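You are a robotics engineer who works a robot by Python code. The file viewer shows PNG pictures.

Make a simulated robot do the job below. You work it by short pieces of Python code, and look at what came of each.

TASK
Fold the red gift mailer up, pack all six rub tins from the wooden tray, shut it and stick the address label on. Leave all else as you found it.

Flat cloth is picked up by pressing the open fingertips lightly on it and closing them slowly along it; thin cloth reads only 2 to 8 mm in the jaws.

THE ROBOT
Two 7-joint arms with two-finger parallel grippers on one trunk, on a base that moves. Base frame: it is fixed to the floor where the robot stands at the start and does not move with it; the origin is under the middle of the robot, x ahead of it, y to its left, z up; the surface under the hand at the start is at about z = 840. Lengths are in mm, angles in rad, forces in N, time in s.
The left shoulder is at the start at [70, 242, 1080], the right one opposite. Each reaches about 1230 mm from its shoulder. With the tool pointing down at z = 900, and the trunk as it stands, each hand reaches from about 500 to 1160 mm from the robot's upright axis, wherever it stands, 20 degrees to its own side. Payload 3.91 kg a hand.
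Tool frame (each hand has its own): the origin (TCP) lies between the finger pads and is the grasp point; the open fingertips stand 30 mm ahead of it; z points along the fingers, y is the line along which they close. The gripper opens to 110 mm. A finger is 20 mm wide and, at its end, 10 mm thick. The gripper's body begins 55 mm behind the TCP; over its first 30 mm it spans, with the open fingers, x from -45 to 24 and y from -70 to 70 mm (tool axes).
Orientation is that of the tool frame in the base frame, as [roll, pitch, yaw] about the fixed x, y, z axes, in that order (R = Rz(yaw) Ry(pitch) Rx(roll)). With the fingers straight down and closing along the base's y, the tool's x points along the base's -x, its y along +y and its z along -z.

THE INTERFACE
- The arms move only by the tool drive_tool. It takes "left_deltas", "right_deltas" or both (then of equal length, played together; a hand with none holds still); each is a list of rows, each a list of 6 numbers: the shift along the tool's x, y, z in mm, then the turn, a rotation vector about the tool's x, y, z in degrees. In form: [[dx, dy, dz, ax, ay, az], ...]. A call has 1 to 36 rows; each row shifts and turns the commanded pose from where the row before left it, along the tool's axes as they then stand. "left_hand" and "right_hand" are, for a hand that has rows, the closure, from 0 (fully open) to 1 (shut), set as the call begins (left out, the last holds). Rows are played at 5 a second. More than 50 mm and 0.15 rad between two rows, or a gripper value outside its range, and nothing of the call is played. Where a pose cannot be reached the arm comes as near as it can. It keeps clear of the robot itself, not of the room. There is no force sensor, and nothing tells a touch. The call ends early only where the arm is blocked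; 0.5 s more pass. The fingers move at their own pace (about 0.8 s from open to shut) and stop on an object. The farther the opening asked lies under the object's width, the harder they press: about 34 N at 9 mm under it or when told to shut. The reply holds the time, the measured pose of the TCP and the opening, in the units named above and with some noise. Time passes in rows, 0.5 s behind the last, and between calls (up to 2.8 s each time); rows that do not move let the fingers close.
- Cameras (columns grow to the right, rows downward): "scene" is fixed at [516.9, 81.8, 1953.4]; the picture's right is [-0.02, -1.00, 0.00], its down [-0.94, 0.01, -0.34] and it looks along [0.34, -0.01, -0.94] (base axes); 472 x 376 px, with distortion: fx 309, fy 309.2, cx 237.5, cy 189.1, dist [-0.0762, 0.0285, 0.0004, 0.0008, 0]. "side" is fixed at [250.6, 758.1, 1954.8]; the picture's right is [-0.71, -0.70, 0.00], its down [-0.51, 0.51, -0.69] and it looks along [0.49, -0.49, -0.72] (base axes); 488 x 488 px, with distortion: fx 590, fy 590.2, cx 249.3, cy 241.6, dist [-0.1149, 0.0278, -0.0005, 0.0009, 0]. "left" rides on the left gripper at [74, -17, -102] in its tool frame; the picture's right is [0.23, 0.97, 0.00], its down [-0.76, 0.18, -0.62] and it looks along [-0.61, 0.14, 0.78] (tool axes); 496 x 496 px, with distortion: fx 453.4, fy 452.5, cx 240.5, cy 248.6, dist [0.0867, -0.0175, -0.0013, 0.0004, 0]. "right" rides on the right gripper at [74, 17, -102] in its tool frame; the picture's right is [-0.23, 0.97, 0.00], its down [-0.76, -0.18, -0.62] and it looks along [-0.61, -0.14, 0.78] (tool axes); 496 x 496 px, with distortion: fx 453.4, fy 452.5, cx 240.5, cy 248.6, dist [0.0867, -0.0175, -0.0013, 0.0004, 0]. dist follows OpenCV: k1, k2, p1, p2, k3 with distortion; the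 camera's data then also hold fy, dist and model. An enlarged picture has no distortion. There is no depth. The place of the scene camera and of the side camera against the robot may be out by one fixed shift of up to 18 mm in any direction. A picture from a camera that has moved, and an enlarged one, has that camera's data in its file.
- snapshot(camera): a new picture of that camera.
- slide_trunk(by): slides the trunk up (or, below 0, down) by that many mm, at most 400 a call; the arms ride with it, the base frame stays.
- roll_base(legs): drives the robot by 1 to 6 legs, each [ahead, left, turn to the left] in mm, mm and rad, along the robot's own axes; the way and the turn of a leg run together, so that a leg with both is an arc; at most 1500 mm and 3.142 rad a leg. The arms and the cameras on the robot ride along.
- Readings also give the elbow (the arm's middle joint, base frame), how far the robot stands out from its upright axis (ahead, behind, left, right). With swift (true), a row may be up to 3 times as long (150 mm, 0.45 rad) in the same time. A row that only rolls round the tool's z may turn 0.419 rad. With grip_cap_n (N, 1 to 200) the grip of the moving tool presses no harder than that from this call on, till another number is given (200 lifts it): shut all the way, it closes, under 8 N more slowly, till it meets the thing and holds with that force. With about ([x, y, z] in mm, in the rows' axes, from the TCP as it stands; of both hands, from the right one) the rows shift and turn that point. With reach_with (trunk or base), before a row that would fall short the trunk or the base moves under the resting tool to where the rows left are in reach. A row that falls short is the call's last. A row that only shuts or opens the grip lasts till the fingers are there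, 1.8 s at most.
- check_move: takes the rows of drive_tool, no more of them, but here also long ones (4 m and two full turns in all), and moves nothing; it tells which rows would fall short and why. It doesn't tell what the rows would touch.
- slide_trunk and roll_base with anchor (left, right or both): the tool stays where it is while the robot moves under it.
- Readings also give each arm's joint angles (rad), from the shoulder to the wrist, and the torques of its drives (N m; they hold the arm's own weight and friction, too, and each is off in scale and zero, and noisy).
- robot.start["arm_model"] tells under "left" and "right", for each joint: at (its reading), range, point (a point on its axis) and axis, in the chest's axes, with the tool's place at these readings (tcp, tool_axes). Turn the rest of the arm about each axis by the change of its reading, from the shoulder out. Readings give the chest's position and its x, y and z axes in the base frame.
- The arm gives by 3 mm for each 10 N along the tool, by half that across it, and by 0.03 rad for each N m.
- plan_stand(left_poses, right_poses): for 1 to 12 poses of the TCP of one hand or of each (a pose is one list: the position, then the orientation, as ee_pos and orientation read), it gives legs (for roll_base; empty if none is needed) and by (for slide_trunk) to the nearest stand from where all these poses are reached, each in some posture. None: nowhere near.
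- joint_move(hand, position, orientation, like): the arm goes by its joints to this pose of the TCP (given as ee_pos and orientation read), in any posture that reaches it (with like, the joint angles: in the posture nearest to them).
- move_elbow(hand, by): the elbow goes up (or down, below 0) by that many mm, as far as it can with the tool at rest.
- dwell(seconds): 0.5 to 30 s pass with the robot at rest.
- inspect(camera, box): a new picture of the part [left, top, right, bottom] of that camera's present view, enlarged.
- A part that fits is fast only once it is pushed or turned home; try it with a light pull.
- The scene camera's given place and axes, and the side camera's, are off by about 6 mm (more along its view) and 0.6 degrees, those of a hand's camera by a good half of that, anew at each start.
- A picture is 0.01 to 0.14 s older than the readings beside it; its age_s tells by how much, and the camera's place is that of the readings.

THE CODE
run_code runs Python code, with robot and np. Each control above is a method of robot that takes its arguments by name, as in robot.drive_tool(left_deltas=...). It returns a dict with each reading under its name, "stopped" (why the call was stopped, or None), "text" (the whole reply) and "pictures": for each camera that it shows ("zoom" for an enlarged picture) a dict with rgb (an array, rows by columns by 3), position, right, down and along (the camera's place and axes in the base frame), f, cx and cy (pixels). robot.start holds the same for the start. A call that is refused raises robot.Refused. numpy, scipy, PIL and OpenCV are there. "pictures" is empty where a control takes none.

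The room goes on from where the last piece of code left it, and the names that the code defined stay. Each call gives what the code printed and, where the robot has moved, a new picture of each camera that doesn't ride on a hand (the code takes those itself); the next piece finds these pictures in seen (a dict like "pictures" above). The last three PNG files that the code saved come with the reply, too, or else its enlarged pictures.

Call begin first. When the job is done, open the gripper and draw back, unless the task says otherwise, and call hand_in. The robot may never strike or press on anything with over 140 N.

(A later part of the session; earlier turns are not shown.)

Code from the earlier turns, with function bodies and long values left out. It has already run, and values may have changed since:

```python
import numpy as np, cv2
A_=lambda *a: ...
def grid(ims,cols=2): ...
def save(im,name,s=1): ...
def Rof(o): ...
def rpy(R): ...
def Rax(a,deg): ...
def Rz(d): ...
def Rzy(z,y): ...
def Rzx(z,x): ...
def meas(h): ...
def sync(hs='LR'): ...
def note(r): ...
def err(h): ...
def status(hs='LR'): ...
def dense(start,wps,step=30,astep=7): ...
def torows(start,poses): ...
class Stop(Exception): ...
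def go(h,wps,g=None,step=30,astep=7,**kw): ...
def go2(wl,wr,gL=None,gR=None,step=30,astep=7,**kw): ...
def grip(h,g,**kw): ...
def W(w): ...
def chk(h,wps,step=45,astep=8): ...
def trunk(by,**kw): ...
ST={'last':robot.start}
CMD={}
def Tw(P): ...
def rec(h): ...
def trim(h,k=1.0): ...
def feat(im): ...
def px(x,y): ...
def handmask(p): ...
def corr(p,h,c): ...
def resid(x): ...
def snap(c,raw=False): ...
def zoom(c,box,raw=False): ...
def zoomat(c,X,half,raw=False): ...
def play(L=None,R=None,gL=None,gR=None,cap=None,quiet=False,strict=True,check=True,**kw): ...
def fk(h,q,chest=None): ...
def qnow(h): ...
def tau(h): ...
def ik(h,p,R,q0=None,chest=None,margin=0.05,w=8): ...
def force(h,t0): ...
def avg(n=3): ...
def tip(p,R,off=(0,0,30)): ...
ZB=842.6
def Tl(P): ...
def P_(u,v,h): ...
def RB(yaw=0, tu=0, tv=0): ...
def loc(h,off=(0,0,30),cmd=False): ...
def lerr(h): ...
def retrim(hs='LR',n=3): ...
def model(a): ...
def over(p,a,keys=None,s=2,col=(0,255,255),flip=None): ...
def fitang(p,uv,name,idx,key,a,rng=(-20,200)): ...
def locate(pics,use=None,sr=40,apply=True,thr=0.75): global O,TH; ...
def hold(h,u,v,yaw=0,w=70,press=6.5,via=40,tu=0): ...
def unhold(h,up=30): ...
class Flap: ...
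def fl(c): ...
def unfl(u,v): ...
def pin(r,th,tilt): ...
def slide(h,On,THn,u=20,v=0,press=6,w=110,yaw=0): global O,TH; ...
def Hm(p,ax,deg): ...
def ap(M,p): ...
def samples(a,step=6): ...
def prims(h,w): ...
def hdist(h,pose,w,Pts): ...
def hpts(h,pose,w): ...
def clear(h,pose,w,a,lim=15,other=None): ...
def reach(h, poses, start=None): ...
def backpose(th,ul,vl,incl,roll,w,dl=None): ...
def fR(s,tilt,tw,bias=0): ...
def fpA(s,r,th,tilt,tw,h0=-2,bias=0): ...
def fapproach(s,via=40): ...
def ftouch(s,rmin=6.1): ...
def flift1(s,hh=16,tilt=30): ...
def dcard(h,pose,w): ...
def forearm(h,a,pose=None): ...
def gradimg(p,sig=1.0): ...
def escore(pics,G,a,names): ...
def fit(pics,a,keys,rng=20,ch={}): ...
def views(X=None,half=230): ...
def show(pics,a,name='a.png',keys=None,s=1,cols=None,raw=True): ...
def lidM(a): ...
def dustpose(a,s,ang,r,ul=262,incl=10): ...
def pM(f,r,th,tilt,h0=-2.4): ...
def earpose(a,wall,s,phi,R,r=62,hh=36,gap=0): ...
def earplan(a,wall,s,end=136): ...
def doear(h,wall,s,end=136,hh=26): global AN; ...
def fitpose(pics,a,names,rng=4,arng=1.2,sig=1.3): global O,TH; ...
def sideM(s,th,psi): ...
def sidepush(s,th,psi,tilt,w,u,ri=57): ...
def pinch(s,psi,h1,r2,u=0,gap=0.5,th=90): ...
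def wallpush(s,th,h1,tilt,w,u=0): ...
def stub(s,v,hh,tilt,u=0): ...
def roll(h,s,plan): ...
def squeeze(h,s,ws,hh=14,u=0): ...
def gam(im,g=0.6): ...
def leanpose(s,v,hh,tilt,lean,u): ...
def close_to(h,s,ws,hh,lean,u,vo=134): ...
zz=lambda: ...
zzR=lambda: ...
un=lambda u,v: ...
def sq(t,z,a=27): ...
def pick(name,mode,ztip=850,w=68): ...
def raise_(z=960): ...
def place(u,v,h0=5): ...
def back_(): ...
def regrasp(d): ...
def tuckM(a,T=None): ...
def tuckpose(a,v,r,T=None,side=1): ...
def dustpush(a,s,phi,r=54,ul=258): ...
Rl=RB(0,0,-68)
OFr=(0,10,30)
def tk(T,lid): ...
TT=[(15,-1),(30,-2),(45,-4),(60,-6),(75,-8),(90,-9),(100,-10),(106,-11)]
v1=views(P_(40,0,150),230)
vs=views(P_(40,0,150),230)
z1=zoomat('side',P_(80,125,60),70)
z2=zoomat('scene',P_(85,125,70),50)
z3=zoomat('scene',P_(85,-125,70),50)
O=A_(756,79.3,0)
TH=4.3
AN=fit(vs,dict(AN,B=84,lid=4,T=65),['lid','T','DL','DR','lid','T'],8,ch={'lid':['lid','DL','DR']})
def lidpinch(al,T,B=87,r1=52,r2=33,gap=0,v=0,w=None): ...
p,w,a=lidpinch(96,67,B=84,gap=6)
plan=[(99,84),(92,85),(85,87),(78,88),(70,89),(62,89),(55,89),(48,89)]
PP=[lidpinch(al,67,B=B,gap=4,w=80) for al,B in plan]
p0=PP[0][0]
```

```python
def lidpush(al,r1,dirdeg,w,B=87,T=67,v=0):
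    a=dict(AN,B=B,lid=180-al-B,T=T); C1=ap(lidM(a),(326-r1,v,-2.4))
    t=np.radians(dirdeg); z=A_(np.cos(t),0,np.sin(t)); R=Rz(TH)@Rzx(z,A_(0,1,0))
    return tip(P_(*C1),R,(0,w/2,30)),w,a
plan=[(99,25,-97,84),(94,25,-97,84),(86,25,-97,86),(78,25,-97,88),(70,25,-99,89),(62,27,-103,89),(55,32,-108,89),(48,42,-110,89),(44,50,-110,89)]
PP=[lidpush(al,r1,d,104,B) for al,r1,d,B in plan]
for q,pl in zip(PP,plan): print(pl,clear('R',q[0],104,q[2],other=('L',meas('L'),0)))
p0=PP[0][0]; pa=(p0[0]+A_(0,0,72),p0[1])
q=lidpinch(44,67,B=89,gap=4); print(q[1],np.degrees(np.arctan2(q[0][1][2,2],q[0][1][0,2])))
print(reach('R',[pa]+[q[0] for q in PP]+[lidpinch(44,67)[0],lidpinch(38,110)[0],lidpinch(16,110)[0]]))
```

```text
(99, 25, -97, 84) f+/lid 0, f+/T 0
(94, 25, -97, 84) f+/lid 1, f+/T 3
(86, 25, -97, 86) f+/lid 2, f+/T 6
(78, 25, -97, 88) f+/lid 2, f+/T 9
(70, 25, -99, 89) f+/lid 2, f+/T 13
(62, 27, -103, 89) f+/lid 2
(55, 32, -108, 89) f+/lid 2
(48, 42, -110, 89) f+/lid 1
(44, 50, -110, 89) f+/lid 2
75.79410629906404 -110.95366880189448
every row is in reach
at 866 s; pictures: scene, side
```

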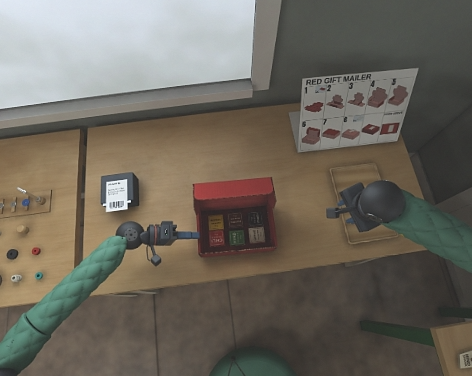

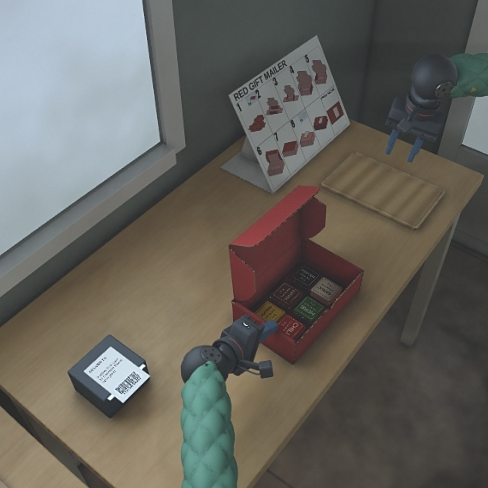

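```python
pa=(p0[0]+A_(0,0,85),p0[1])
go('R',[(pa[0]+Rz(TH)@A_(0,-230,0),pa[1]),pa],g=W(104),quiet=True); retrim('R',2)
go('R',[p0],step=12,quiet=True); v0=zoomat('side',P_(60,0,200),130)
go('R',[q[0] for q in PP[1:6]],step=8,astep=4)
a=PP[5][2]; vs=views(P_(20,0,130),180)
save(gam(grid([v0['rgb'],over(vs[0],a,None,1),over(vs[1],a,None,1),fl('left'),vs[0]['rgb'],vs[1]['rgb']],3),0.8),'a.png')
```

```text
trim {'R': array([-0.5, -2.1,  1.8])}
R t=876 p [ 735.7   78.8 1080.1] err [ 0.9  1.1 -1.4] [-0.4 -0.5  0.1] w 103.7 q [1.48, 0.34, -1.48, 1.64, -1.45, 1.72, -0.34] elb [ 587. -390. 1240.]
at 875 s; pictures: scene, side, a.png
```

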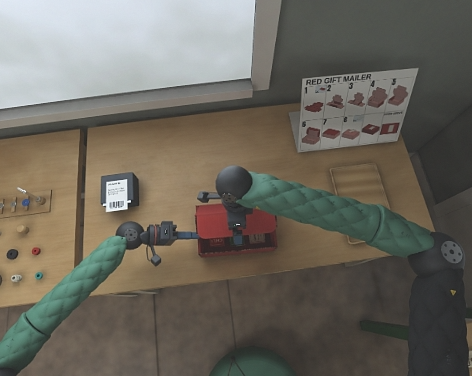

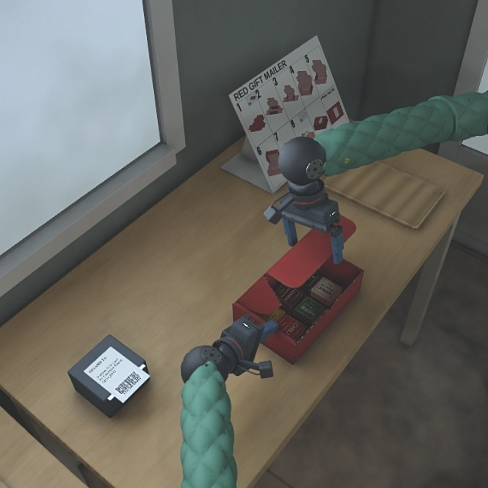

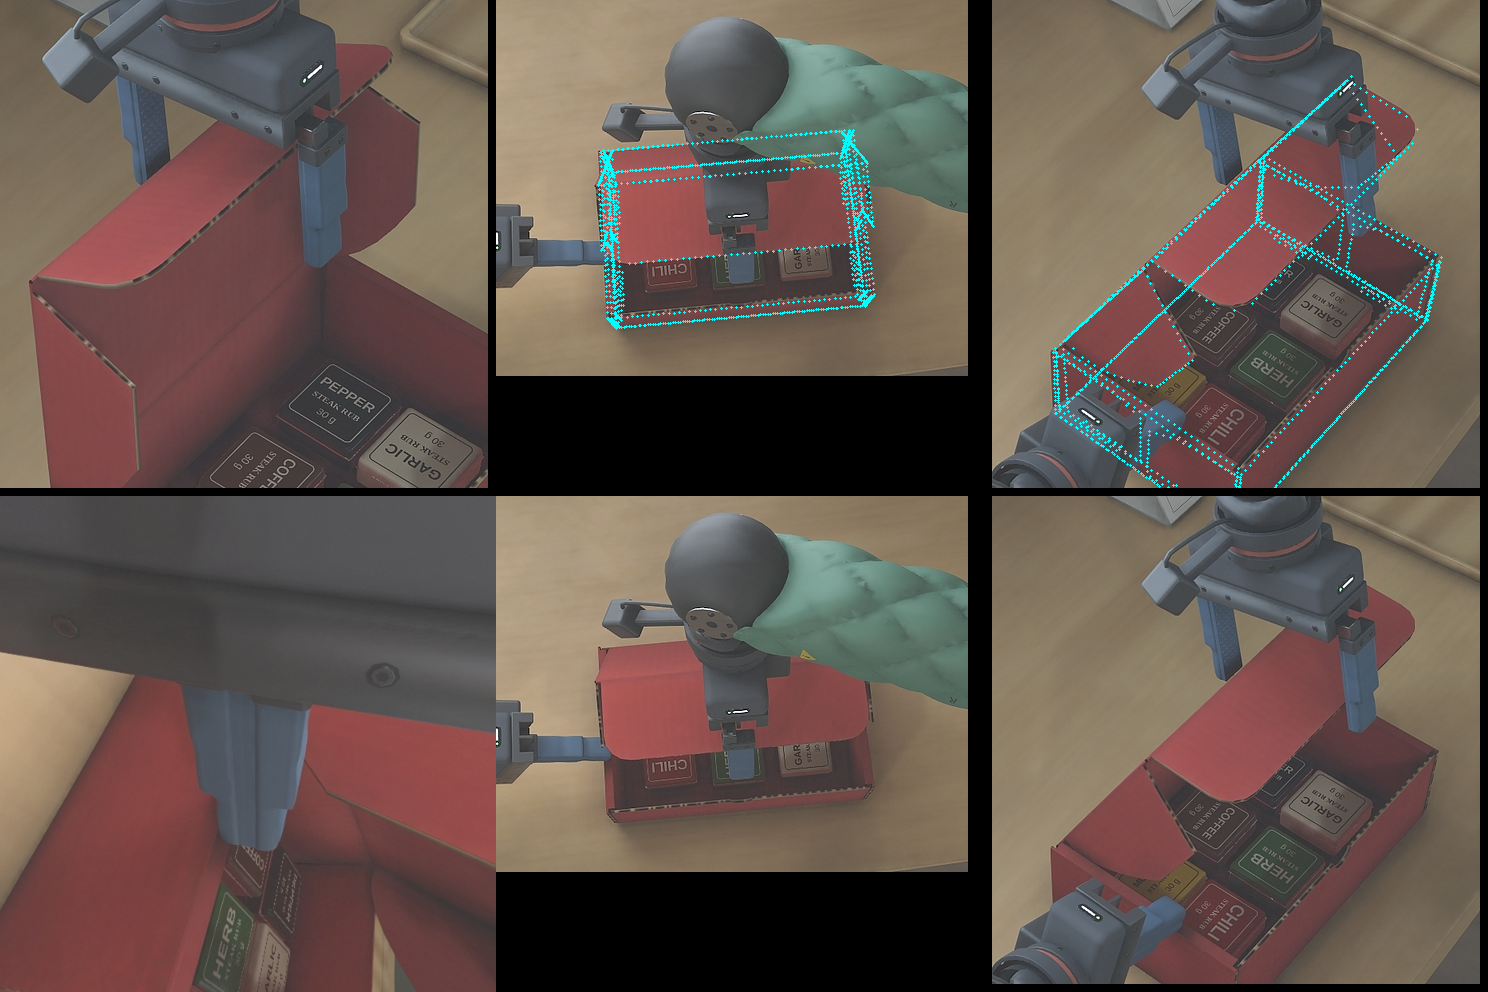

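```python
go('L',[tip(P_(-25,134,84),Rl,OFr),tip(P_(-30,200,110),Rl,OFr)],step=8,quiet=True)
go('R',[q[0] for q in PP[6:]],step=6,astep=4)
a=PP[-1][2]; vs=views(P_(0,0,110),170); zr=zoomat('scene',P_(20,-122,85),60); zl=zoomat('side',P_(20,122,85),70)
save(gam(grid([over(vs[0],a,None,1),over(vs[1],a,None,1),fl('left'),zr['rgb'],zl['rgb'],vs[1]['rgb']],3),0.8),'a.png')
```

```text
R t=880 p [ 722.3   79.3 1043.4] err [ 0.1  2.5 -1.7] [-0.4 -0.1  0.2] w 103.6 q [1.43, 0.33, -1.48, 1.6, -1.39, 1.74, -0.35] elb [ 587. -384. 1212.]
at 880 s; pictures: scene, side, a.png
```

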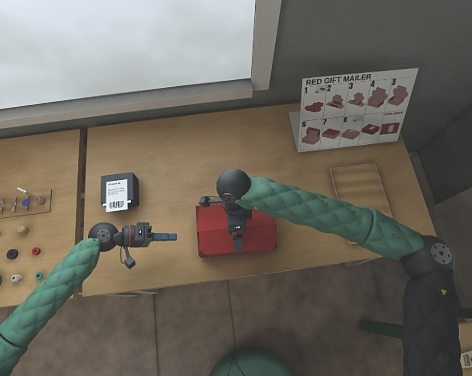

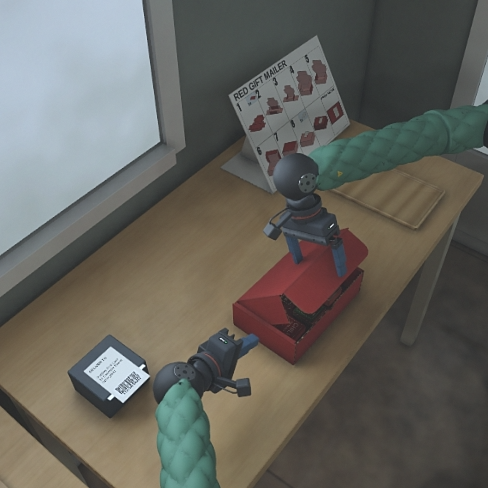

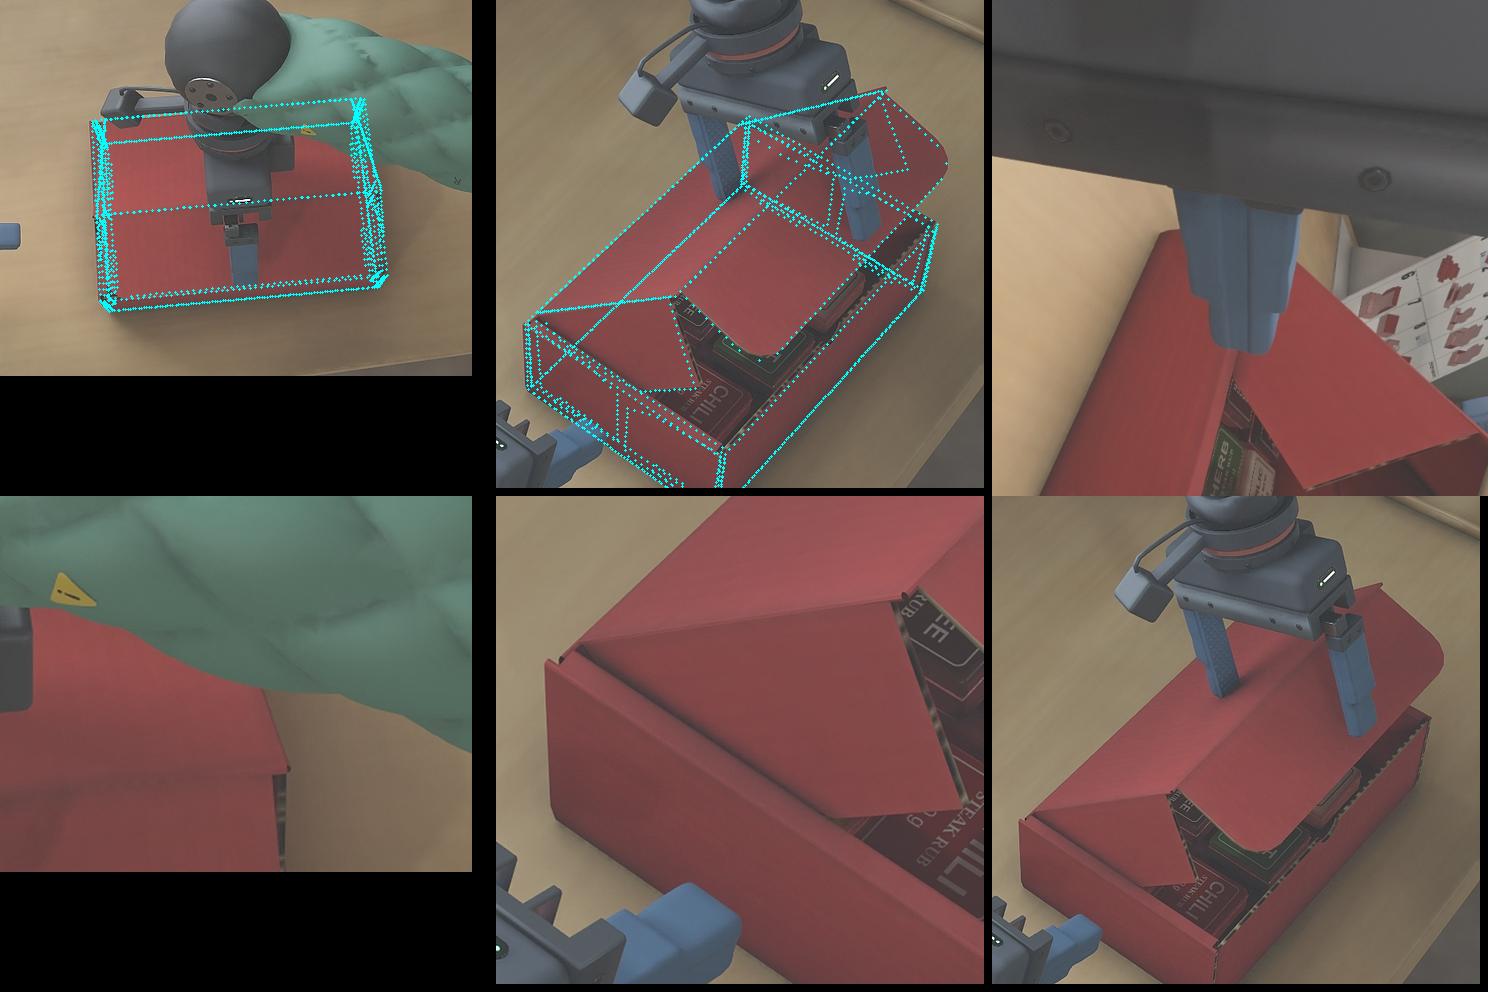

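```python
go('L',[tip(P_(-115,185,100),RB(0,0,-72))],g=0,quiet=True)
def seq(lst):
    for al,T,gap in lst:
        p,w,a=lidpinch(al,T,B=89,r1=50,r2=34,gap=gap); go('R',[p],g=W(w),astep=4,step=6,quiet=True); print(al,T,'w %.0f/%.1f'%(w,ST['last']['right_width']),lerr('R'),end='; ')
    print(); return a
for w in [95,86]:
    p,_,a=lidpush(44,50,-110,w,89); go('R',[p],g=W(w),quiet=True)
a=seq([(43,67,3),(41,76,0),(39,85,0),(37,93,0),(35,101,0),(33,108,0)])
i1=snap('left'); vs=views(P_(-40,0,110),150); i2=snap('right')
save(gam(grid([over(i1,a,['T','lid','F','DL','DR'],1),over(vs[1],a,['T','lid','F'],1),over(i2,a,['T','lid','F'],1),i1['rgb'],vs[1]['rgb'],vs[0]['rgb']],3),0.8),'a.png')
```

```text
43 67 w 74/74.0 [-0.4  0.  -1.7]; 41 76 w 69/68.8 [ 0.6  0.2 -0.9]; 39 85 w 65/64.8 [-0.   0.6 -0.6]; 37 93 w 61/61.1 [0.  1.1 0.4]; 35 101 w 57/56.8 [-0.5  0.4 -0.1]; 33 108 w 53/52.9 [-0.9  1.1 -1.2];
at 888 s; pictures: scene, side, a.png
```

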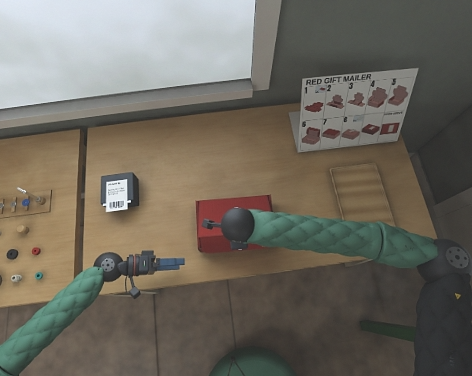

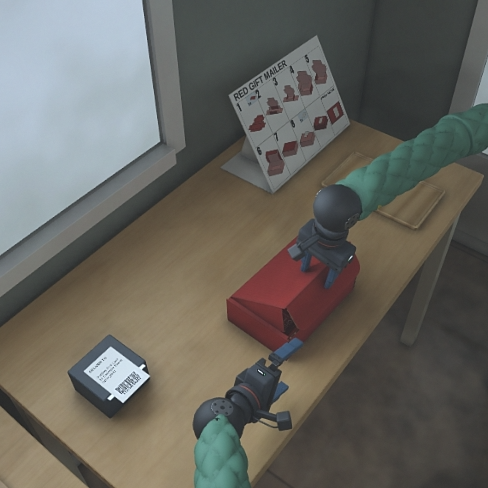

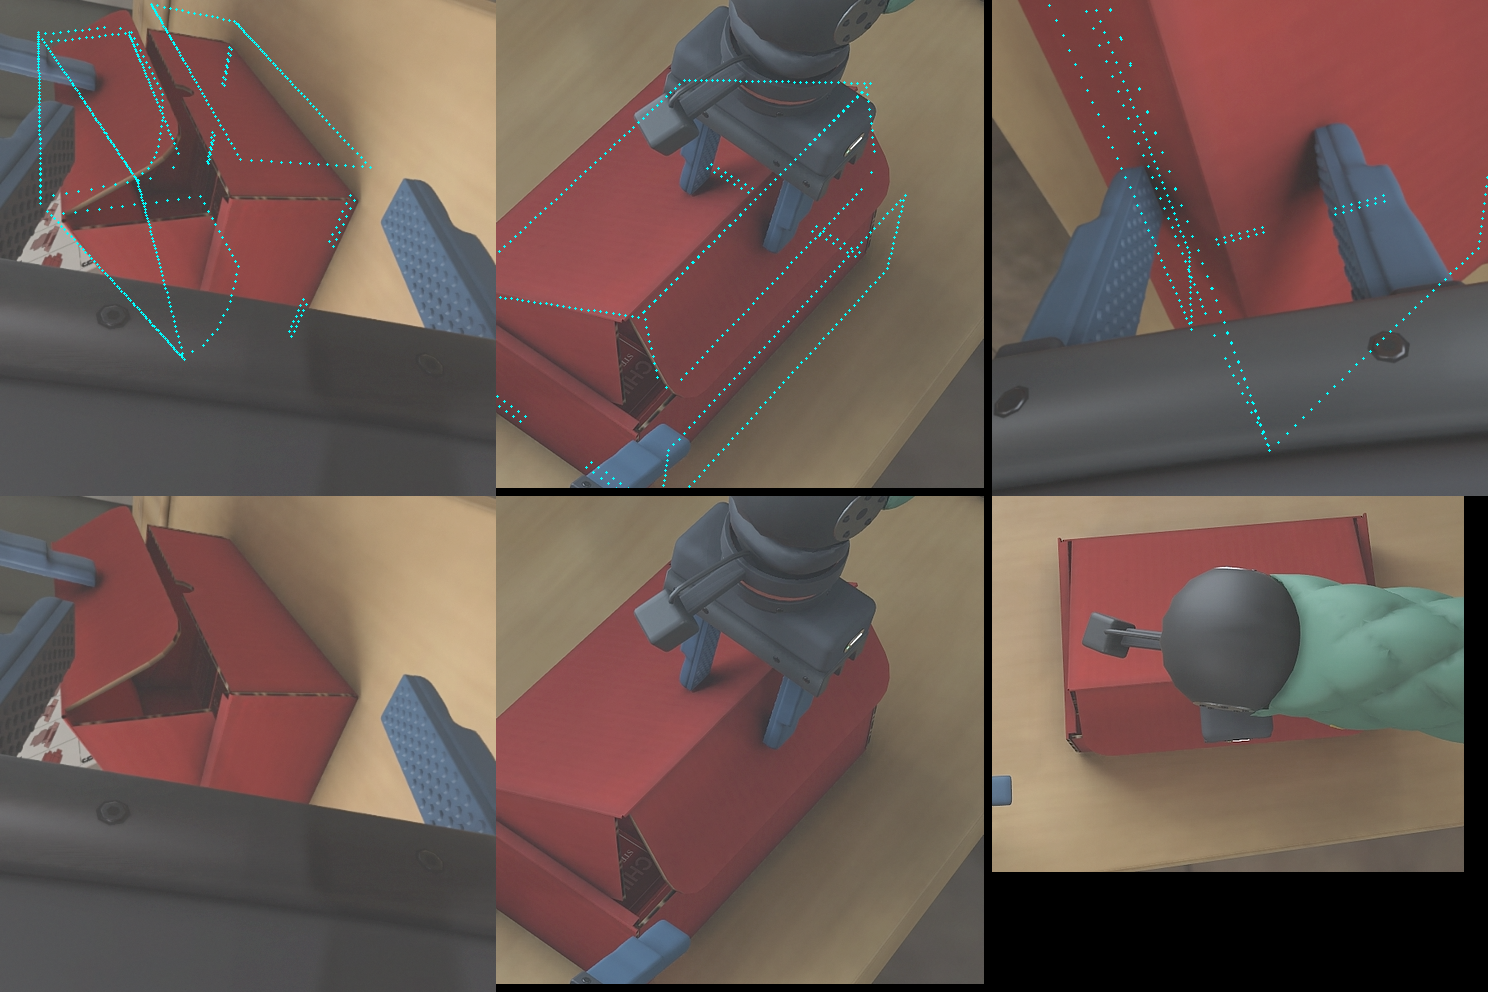

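```python
zA_=vs[0]; zB_=vs[1]
def refit(pics,names=['F','SL'],rng=8):
    fitpose(pics,a,names,rng=rng,arng=2)
O=O+Rz(TH)@A_(16,0,0); a=dict(a,T=92,F=89,B=89,lid=180-33-89)
refit([i1,zB_,zA_],['F','SL','SR'])
a=fit([i1,zB_],a,['lid','T','lid','T','F'],10,ch={'lid':['lid','DL'],'F':['F']})
save(gam(grid([over(i1,a,['T','lid','F','DL','SL'],1),over(zB_,a,['T','lid','F','SL','DL'],1),over(zA_,a,['T','lid','F','SL','SR','B'],1)],3),0.8),'a.png')
print(loc('R',(0,26.5,30)),loc('R',(0,-26.5,30)))
```

```text
pose shift 3.3 1.0 -0.17 O [775.2  81.7   0. ] TH 4.13
{'B': 89, 'lid': 63.0, 'DR': 84.0, 'FL': 88.0, 'DL': 85.0, 'T': 76.0, 'BL': 91.0, 'BR': 86.0, 'F': 89.0, 'FR': 88.0, 'SL': 90, 'IL': 180, 'SR': 90, 'IR': 180}
[-29.4  -0.1 138.3] [-82.1  -0.3 132.1]
at 888 s; pictures: a.png
```

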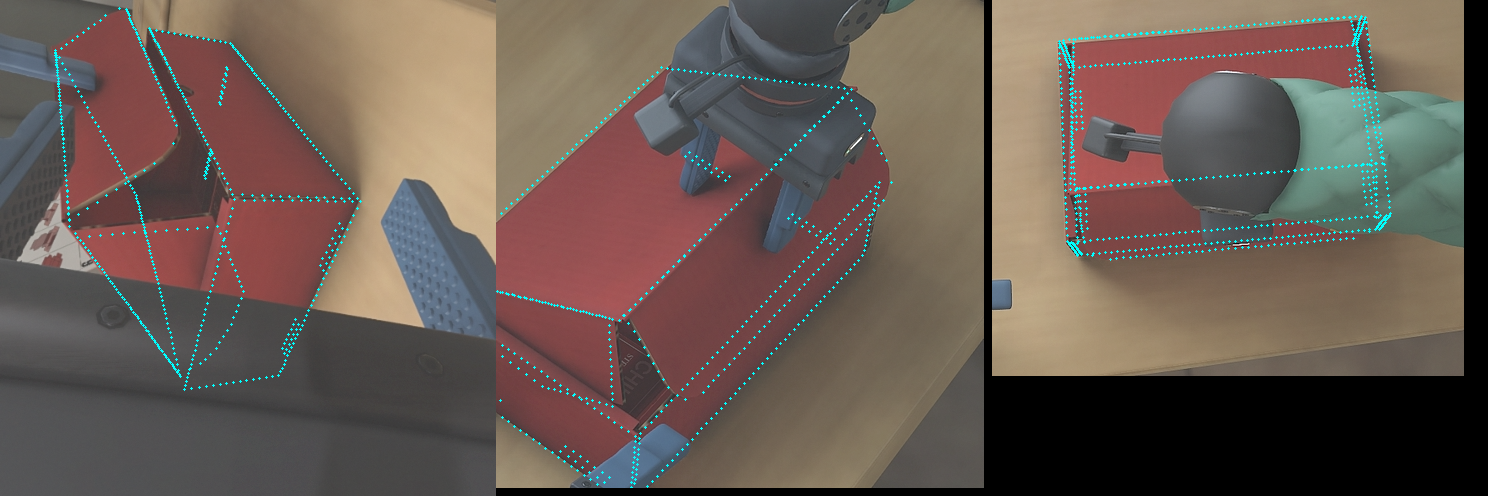

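```python
Rl=RB(0,0,-74)
go('L',[tip(P_(-60,200,110),Rl,OFr),tip(P_(0,150,100),Rl,OFr),tip(P_(0,130.5,88),Rl,OFr)],g=1,quiet=True); retrim('L',2)
for hh in [80,77,74,72.5]:
    go('L',tip(P_(0,130.5,hh),Rl,OFr),quiet=True); print(hh,loc('L',OFr))
def seq(lst,r1=38,r2=33):
    for al,T,gap in lst:
        p,w,a=lidpinch(al,T,B=89,r1=r1,r2=r2,gap=gap); go('R',[p],g=W(w),astep=4,step=5,quiet=True); print(al,T,'w %.0f/%.1f'%(w,ST['last']['right_width']),lerr('R'),end='; ')
    print(); return a
for al,T in [(30,80),(30,110),(16,110)]:
    p,w,a_=lidpinch(al,T,B=89,r1=38,r2=33); print(w,clear('R',p,w,a_,other=('L',meas('L'),0)))
a=seq([(30,77,0),(31,87,0),(31,98,0),(30,109,0)])
vs=views(P_(-40,0,110),150); zl=zoomat('side',P_(-75,110,100),60); i1=snap('left')
save(gam(grid([over(zl,a,['T','lid','F','SL'],1),over(vs[1],a,['T','lid','F'],1),over(vs[0],a,['T','lid','F','SL','SR','B'],1),zl['rgb'],over(i1,a,['T','lid','F','SL'],1),over(snap('right'),a,['T','lid','F'],1)],3),0.8),'a.png')
```

```text
trim {'L': array([ 1.3, -0.1, -1.7])}
80 [ -0.4 130.6  80. ]
77 [ -0.3 130.6  77.3]
74 [  0.  131.6  77.6]
72.5 [  0.1 131.4  77.3]
56.15245506613398 f+/lid 2, f-/T 1
43.04900424424177 f+/lid 2, f-/T 1
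43.049004244241736 f-/F 8, f+/lid 2, f-/T 1
30 77 w 57/56.8 [-1.2  1.5 -1.1]; 31 87 w 53/53.9 [-0.1  1.7 -0.4]; 31 98 w 49/49.1 [-1.5  0.2 -1.3]; 30 109 w 44/44.4 [-2.1 -1.2 -0.2];
at 897 s; pictures: scene, side, a.png
```

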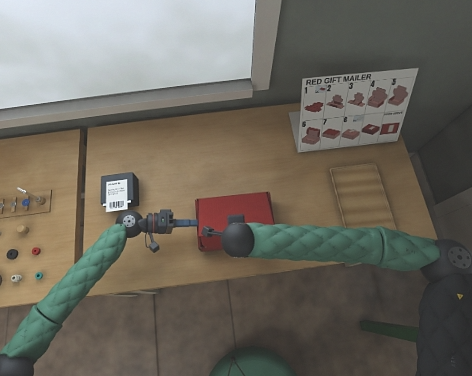

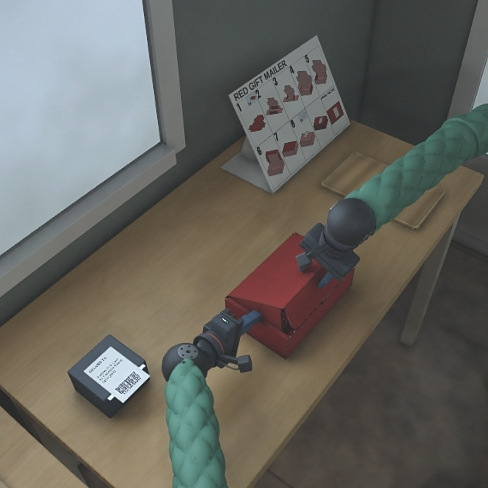

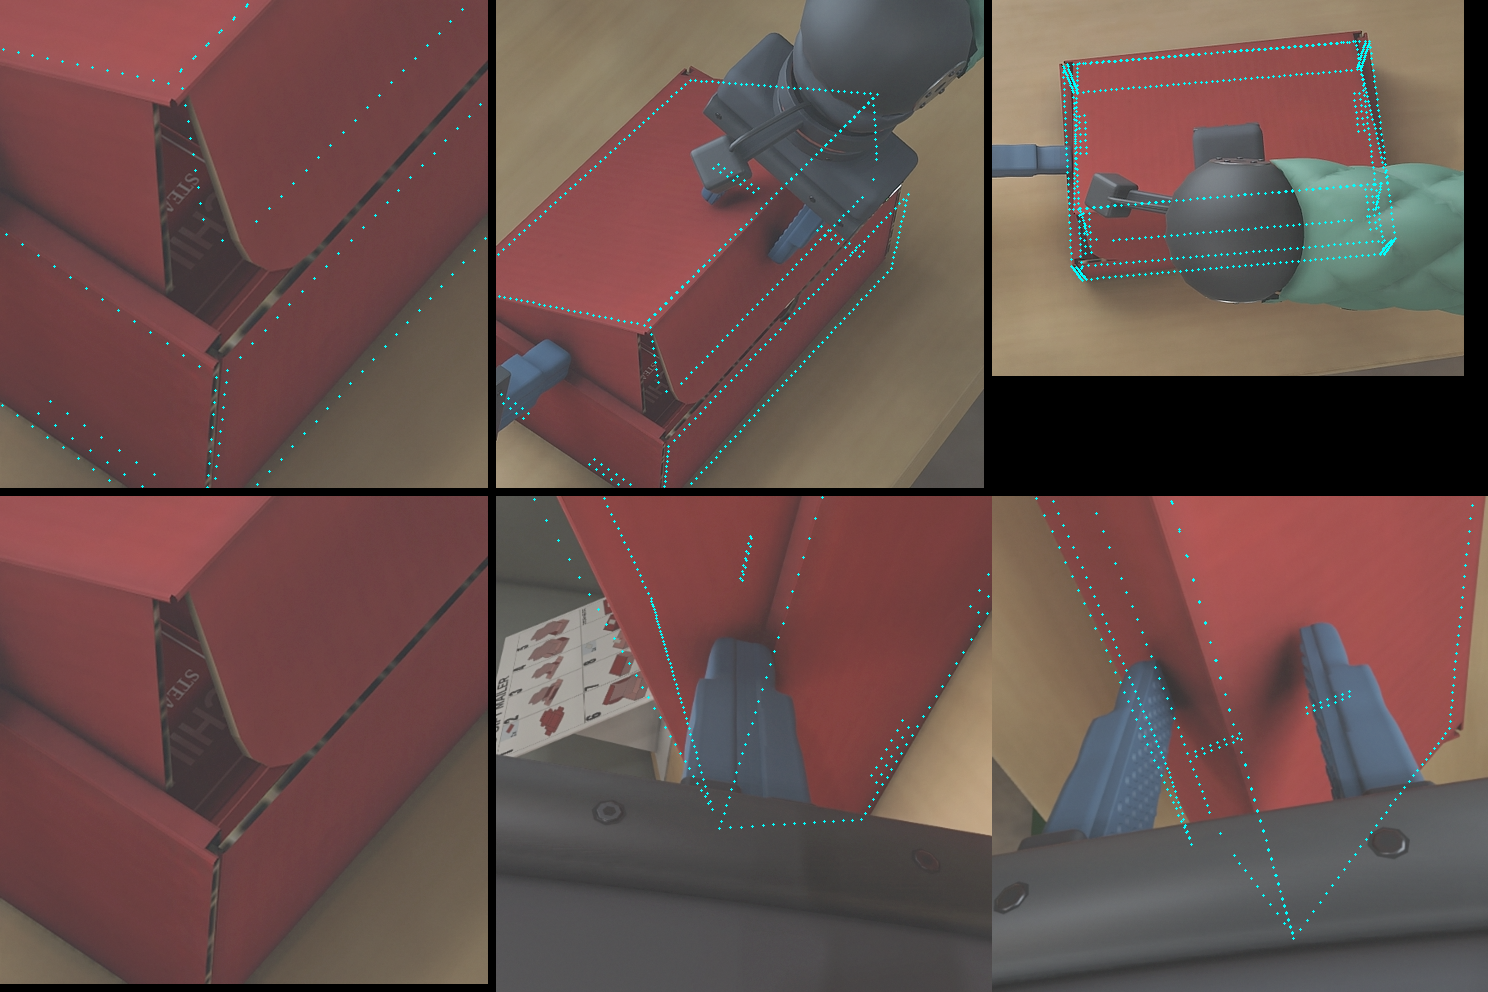

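```python
O=O+Rz(TH)@A_(3,1,0); TH+=1.0
fitpose([zl,vs[1],vs[0]],a,['F','SL'],rng=4,arng=1.2)
a=fit([zl,vs[1]],dict(a,lid=63,T=100),['lid','T','B','lid','T','F'],8,ch={'lid':['lid','DL'],'F':['F'],'B':['lid']})
M=model(a); print('tuck tip',M['T'][3],'hinge',M['T'][0],'front top',M['F'][1])
zr=zoomat('side',P_(-80,-60,90),60)
save(gam(grid([over(zl,a,['T','lid','F','SL'],1),over(vs[1],a,['T','lid','F','SL'],1),over(vs[0],a,['T','lid','F','SL','SR','B'],1),over(zr,a,['T','F'],1),zr['rgb'],zoomat('scene',P_(-75,105,85),40)['rgb']],3),0.8),'a.png')
```

```text
pose shift 2.0 -0.7 0.25 O [780.2  82.5   0. ] TH 5.38
{'B': 89.0, 'lid': 64.0, 'DR': 84.0, 'FL': 88.0, 'DL': 85.0, 'T': 92.0, 'BL': 91.0, 'BR': 86.0, 'F': 89.0, 'FR': 88.0, 'SL': 90, 'IL': 180, 'SR': 90, 'IR': 180}
tuck tip [-89.9 -96.   87.4] hinge [ -60.3 -114.5  150.8] front top [ -85.8 -128.    75.9]
at 897 s; pictures: a.png
```

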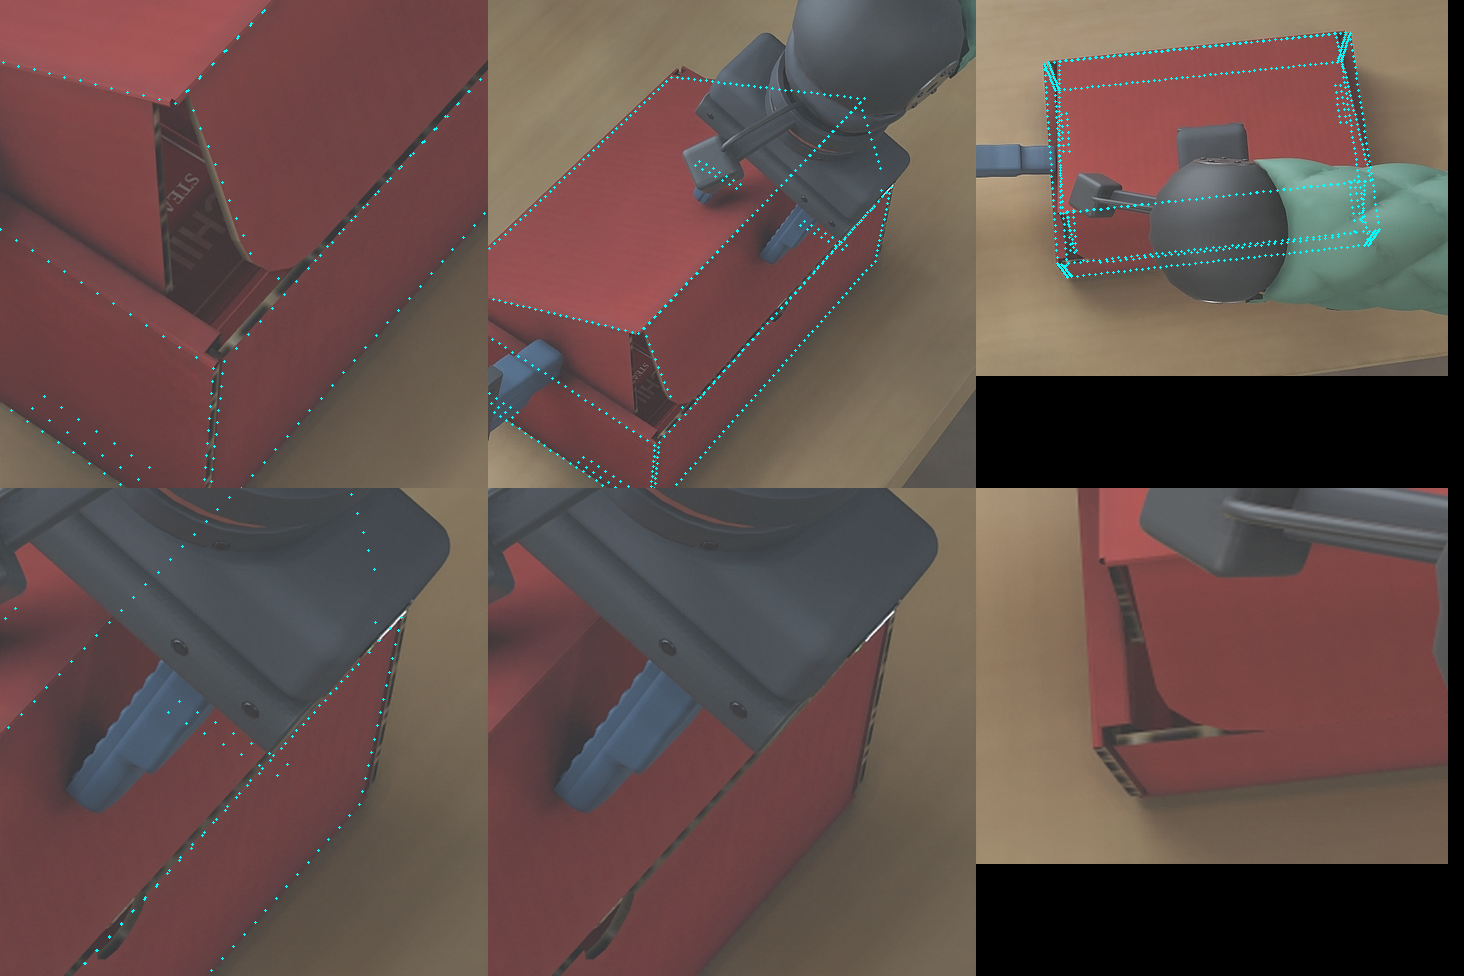

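```python
print(loc('R',(0,22,30)),loc('R',(0,-22,30)))
p,R=CMD['R']; y=R[:,1]
for k in [1,2]:
    go('R',[(p-y*3*k,R)],g=W(44+6*k),quiet=True)
Rs=RB(-180,-25,0); OFs=(-10,0,30)
go('L',[tip(P_(0,134,90),Rl,OFr)+(6,),tip(P_(0,220,150),Rl,OFr),tip(P_(20,260,200),RB(-20,0,-20)),tip(P_(80,270,220),RB(-90,0,0)),tip(P_(150,200,200),RB(-150,-10,0)),tip(P_(125,10,110),Rs,OFs)],g=W(90),quiet=True); retrim('L',2)
vs=views(P_(0,0,80),170); zl=zoomat('side',P_(-75,110,100),60)
fitpose([zl,vs[1],vs[0]],a,['F','SL','B'],rng=4,arng=1.2)
a=fit([zl,vs[1]],dict(a,T=80),['lid','T','lid','T'],8,ch={'lid':['lid','DL']})
print(clear('L',tip(P_(86.5,0,22),Rs,OFs),90,a,other=('R',meas('R'),56)))
save(gam(grid([over(zl,a,['T','lid','F','SL'],1),over(vs[1],a,['T','lid','F','SL'],1),over(vs[0],a,['T','lid','F','SL','SR','B'],1),over(snap('left'),a,['B','lid','floor'],1)],2),0.8),'a.png')
```

```text
[-29.7  -0.9 140.1] [-71.4  -0.3 126. ]
trim {'L': array([-0.9,  1. ,  1.6])}
pose shift 5.7 -1.0 -0.90 O [785.9  82.    0. ] TH 4.48
{'B': 89.0, 'lid': 64.0, 'DR': 84.0, 'FL': 88.0, 'DL': 85.0, 'T': 80.0, 'BL': 91.0, 'BR': 86.0, 'F': 89.0, 'FR': 88.0, 'SL': 90, 'IL': 180, 'SR': 90, 'IR': 180}
f+/B 2, f-/B 1
at 909 s; pictures: scene, side, a.png
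```

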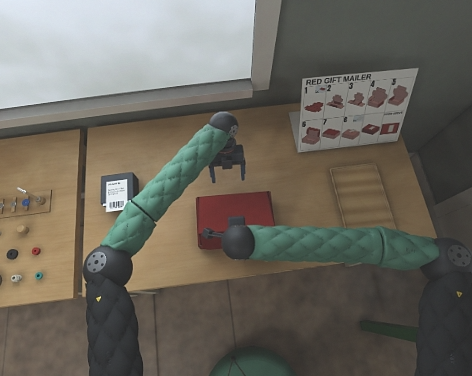

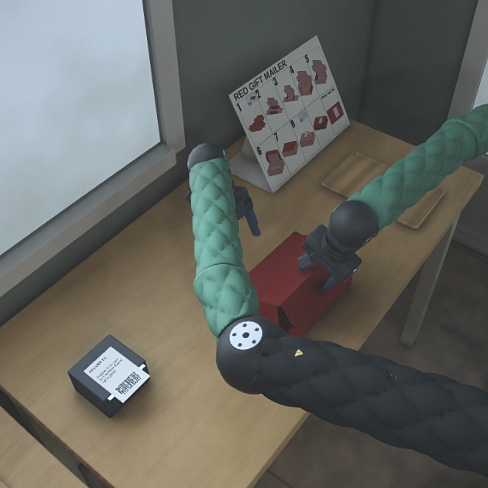

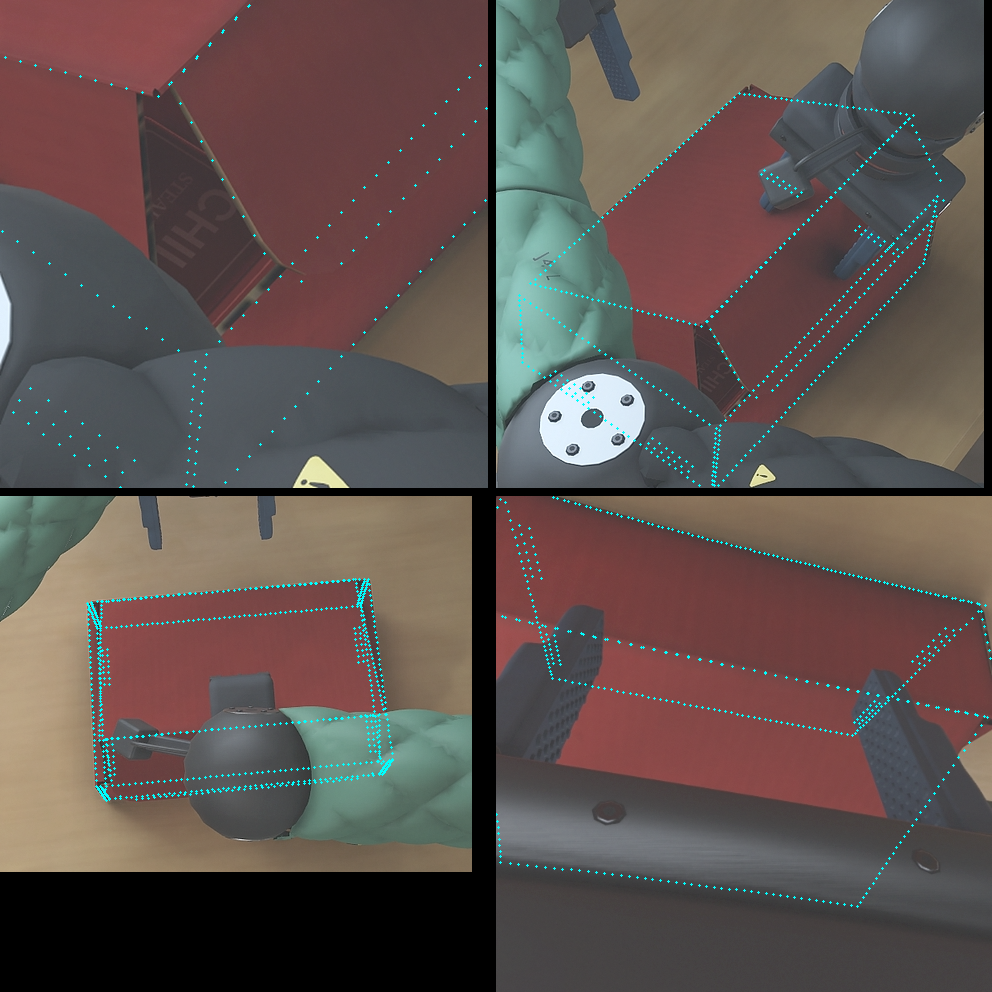

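```python
import inspect as _i
status()
print(a, O, TH, ZB)
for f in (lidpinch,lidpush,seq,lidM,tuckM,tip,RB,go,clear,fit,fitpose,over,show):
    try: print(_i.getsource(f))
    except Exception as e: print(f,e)
```

```text
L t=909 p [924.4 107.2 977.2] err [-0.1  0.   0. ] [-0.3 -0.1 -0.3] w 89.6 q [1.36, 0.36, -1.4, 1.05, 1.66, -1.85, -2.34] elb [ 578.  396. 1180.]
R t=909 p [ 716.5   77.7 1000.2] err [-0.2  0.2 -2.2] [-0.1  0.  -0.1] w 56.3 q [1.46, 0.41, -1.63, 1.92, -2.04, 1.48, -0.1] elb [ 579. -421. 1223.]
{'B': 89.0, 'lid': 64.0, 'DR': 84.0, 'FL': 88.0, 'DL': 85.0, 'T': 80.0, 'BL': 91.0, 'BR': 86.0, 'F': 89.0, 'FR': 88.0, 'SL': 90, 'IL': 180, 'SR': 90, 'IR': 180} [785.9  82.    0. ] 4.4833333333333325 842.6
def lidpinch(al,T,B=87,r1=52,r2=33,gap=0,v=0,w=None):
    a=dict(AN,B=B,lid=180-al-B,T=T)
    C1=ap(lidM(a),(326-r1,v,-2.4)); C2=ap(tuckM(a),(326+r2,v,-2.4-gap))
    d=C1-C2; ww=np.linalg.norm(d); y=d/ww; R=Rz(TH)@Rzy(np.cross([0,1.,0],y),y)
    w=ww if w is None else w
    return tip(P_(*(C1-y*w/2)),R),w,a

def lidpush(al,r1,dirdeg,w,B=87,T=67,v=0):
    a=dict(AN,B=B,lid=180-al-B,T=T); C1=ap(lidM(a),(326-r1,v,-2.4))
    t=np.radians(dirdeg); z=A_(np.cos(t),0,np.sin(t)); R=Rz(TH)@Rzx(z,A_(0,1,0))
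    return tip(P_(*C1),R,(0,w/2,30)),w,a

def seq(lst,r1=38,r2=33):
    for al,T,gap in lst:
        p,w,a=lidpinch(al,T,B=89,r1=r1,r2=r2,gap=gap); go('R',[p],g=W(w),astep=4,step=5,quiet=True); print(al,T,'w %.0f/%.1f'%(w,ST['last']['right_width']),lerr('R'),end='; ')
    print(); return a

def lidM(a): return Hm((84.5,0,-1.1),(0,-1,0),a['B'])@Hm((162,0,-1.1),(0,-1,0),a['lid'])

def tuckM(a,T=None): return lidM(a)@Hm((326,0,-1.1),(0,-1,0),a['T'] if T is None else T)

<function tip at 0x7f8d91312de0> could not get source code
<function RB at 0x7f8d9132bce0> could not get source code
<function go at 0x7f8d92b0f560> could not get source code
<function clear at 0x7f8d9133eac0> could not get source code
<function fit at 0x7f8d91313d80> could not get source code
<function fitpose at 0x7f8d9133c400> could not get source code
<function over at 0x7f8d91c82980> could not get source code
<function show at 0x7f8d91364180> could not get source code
at 909 s; pictures: none, as the robot has not moved
```

```python
import os
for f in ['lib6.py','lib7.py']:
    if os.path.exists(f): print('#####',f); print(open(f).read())
pics=views(half=200)+[snap('left'),snap('right')]
show(pics[:2],a,'a.png'); show(pics[2:],a,'b.png')
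```

```text
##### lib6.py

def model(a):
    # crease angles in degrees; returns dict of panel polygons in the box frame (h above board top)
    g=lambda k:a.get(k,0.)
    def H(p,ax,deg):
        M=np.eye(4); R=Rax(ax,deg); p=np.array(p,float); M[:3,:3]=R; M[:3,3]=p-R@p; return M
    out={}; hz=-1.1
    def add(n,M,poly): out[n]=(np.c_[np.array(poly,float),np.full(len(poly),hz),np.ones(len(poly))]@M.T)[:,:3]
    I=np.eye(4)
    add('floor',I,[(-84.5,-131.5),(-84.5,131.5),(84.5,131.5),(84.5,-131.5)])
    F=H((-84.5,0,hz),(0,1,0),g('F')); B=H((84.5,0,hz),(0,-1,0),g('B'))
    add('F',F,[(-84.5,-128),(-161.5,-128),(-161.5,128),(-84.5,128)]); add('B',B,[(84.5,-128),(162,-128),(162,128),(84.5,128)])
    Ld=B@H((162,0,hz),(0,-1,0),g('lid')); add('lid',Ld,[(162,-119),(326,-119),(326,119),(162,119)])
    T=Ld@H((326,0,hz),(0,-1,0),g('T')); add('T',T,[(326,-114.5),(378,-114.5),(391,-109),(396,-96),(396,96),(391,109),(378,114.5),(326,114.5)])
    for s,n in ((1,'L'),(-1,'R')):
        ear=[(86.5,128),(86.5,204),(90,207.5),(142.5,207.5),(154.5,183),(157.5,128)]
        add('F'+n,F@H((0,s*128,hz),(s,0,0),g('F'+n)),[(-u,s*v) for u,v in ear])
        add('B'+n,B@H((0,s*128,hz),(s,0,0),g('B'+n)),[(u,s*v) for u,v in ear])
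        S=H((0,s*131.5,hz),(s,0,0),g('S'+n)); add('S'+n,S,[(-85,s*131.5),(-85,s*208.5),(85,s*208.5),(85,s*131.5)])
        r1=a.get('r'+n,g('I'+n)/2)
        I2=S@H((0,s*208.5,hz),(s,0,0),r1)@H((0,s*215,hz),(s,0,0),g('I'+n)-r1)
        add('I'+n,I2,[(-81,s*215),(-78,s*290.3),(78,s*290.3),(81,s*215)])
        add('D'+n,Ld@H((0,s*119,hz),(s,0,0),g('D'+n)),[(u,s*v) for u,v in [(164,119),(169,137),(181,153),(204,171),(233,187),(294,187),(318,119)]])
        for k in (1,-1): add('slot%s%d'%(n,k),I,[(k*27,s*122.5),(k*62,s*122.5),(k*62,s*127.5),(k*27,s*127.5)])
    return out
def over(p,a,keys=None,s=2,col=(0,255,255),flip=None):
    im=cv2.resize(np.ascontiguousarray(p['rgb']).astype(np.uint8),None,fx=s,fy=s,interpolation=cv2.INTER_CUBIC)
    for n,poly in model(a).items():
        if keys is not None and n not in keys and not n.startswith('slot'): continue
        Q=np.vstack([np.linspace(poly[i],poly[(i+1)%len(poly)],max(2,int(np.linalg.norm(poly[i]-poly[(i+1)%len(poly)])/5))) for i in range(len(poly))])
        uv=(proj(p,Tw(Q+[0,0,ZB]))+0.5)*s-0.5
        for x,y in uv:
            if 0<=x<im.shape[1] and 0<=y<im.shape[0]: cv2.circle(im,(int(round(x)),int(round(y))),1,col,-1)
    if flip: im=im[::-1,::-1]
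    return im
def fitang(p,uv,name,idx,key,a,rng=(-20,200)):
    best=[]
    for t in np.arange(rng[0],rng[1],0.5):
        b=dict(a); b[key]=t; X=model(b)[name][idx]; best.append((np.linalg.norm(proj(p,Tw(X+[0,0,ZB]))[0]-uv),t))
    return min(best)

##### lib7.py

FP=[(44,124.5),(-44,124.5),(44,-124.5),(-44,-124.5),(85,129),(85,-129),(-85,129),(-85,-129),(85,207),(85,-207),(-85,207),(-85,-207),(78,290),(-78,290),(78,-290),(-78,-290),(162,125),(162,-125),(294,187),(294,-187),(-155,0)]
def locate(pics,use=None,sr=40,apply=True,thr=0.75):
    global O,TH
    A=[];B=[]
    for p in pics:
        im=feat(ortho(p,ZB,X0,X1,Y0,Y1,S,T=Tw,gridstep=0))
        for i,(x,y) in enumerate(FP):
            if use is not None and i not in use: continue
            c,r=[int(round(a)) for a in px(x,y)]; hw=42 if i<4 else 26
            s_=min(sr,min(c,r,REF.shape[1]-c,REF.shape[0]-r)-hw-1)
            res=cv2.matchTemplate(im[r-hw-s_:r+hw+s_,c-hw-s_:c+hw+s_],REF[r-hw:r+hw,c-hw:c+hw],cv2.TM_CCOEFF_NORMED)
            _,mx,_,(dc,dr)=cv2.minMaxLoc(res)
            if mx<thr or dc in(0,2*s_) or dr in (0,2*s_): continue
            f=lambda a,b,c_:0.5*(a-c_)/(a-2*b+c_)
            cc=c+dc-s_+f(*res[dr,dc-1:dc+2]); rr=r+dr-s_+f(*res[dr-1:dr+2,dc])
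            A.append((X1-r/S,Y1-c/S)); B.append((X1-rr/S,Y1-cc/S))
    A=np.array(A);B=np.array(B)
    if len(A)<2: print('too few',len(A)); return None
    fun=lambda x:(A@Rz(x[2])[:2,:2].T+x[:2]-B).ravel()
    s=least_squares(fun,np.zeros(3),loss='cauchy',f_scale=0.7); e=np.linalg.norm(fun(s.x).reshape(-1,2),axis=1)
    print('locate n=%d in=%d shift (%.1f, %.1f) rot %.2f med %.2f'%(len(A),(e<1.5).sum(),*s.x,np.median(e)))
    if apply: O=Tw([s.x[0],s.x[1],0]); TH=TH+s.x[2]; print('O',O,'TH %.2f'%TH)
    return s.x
at 909 s; pictures: a.png, b.png
```

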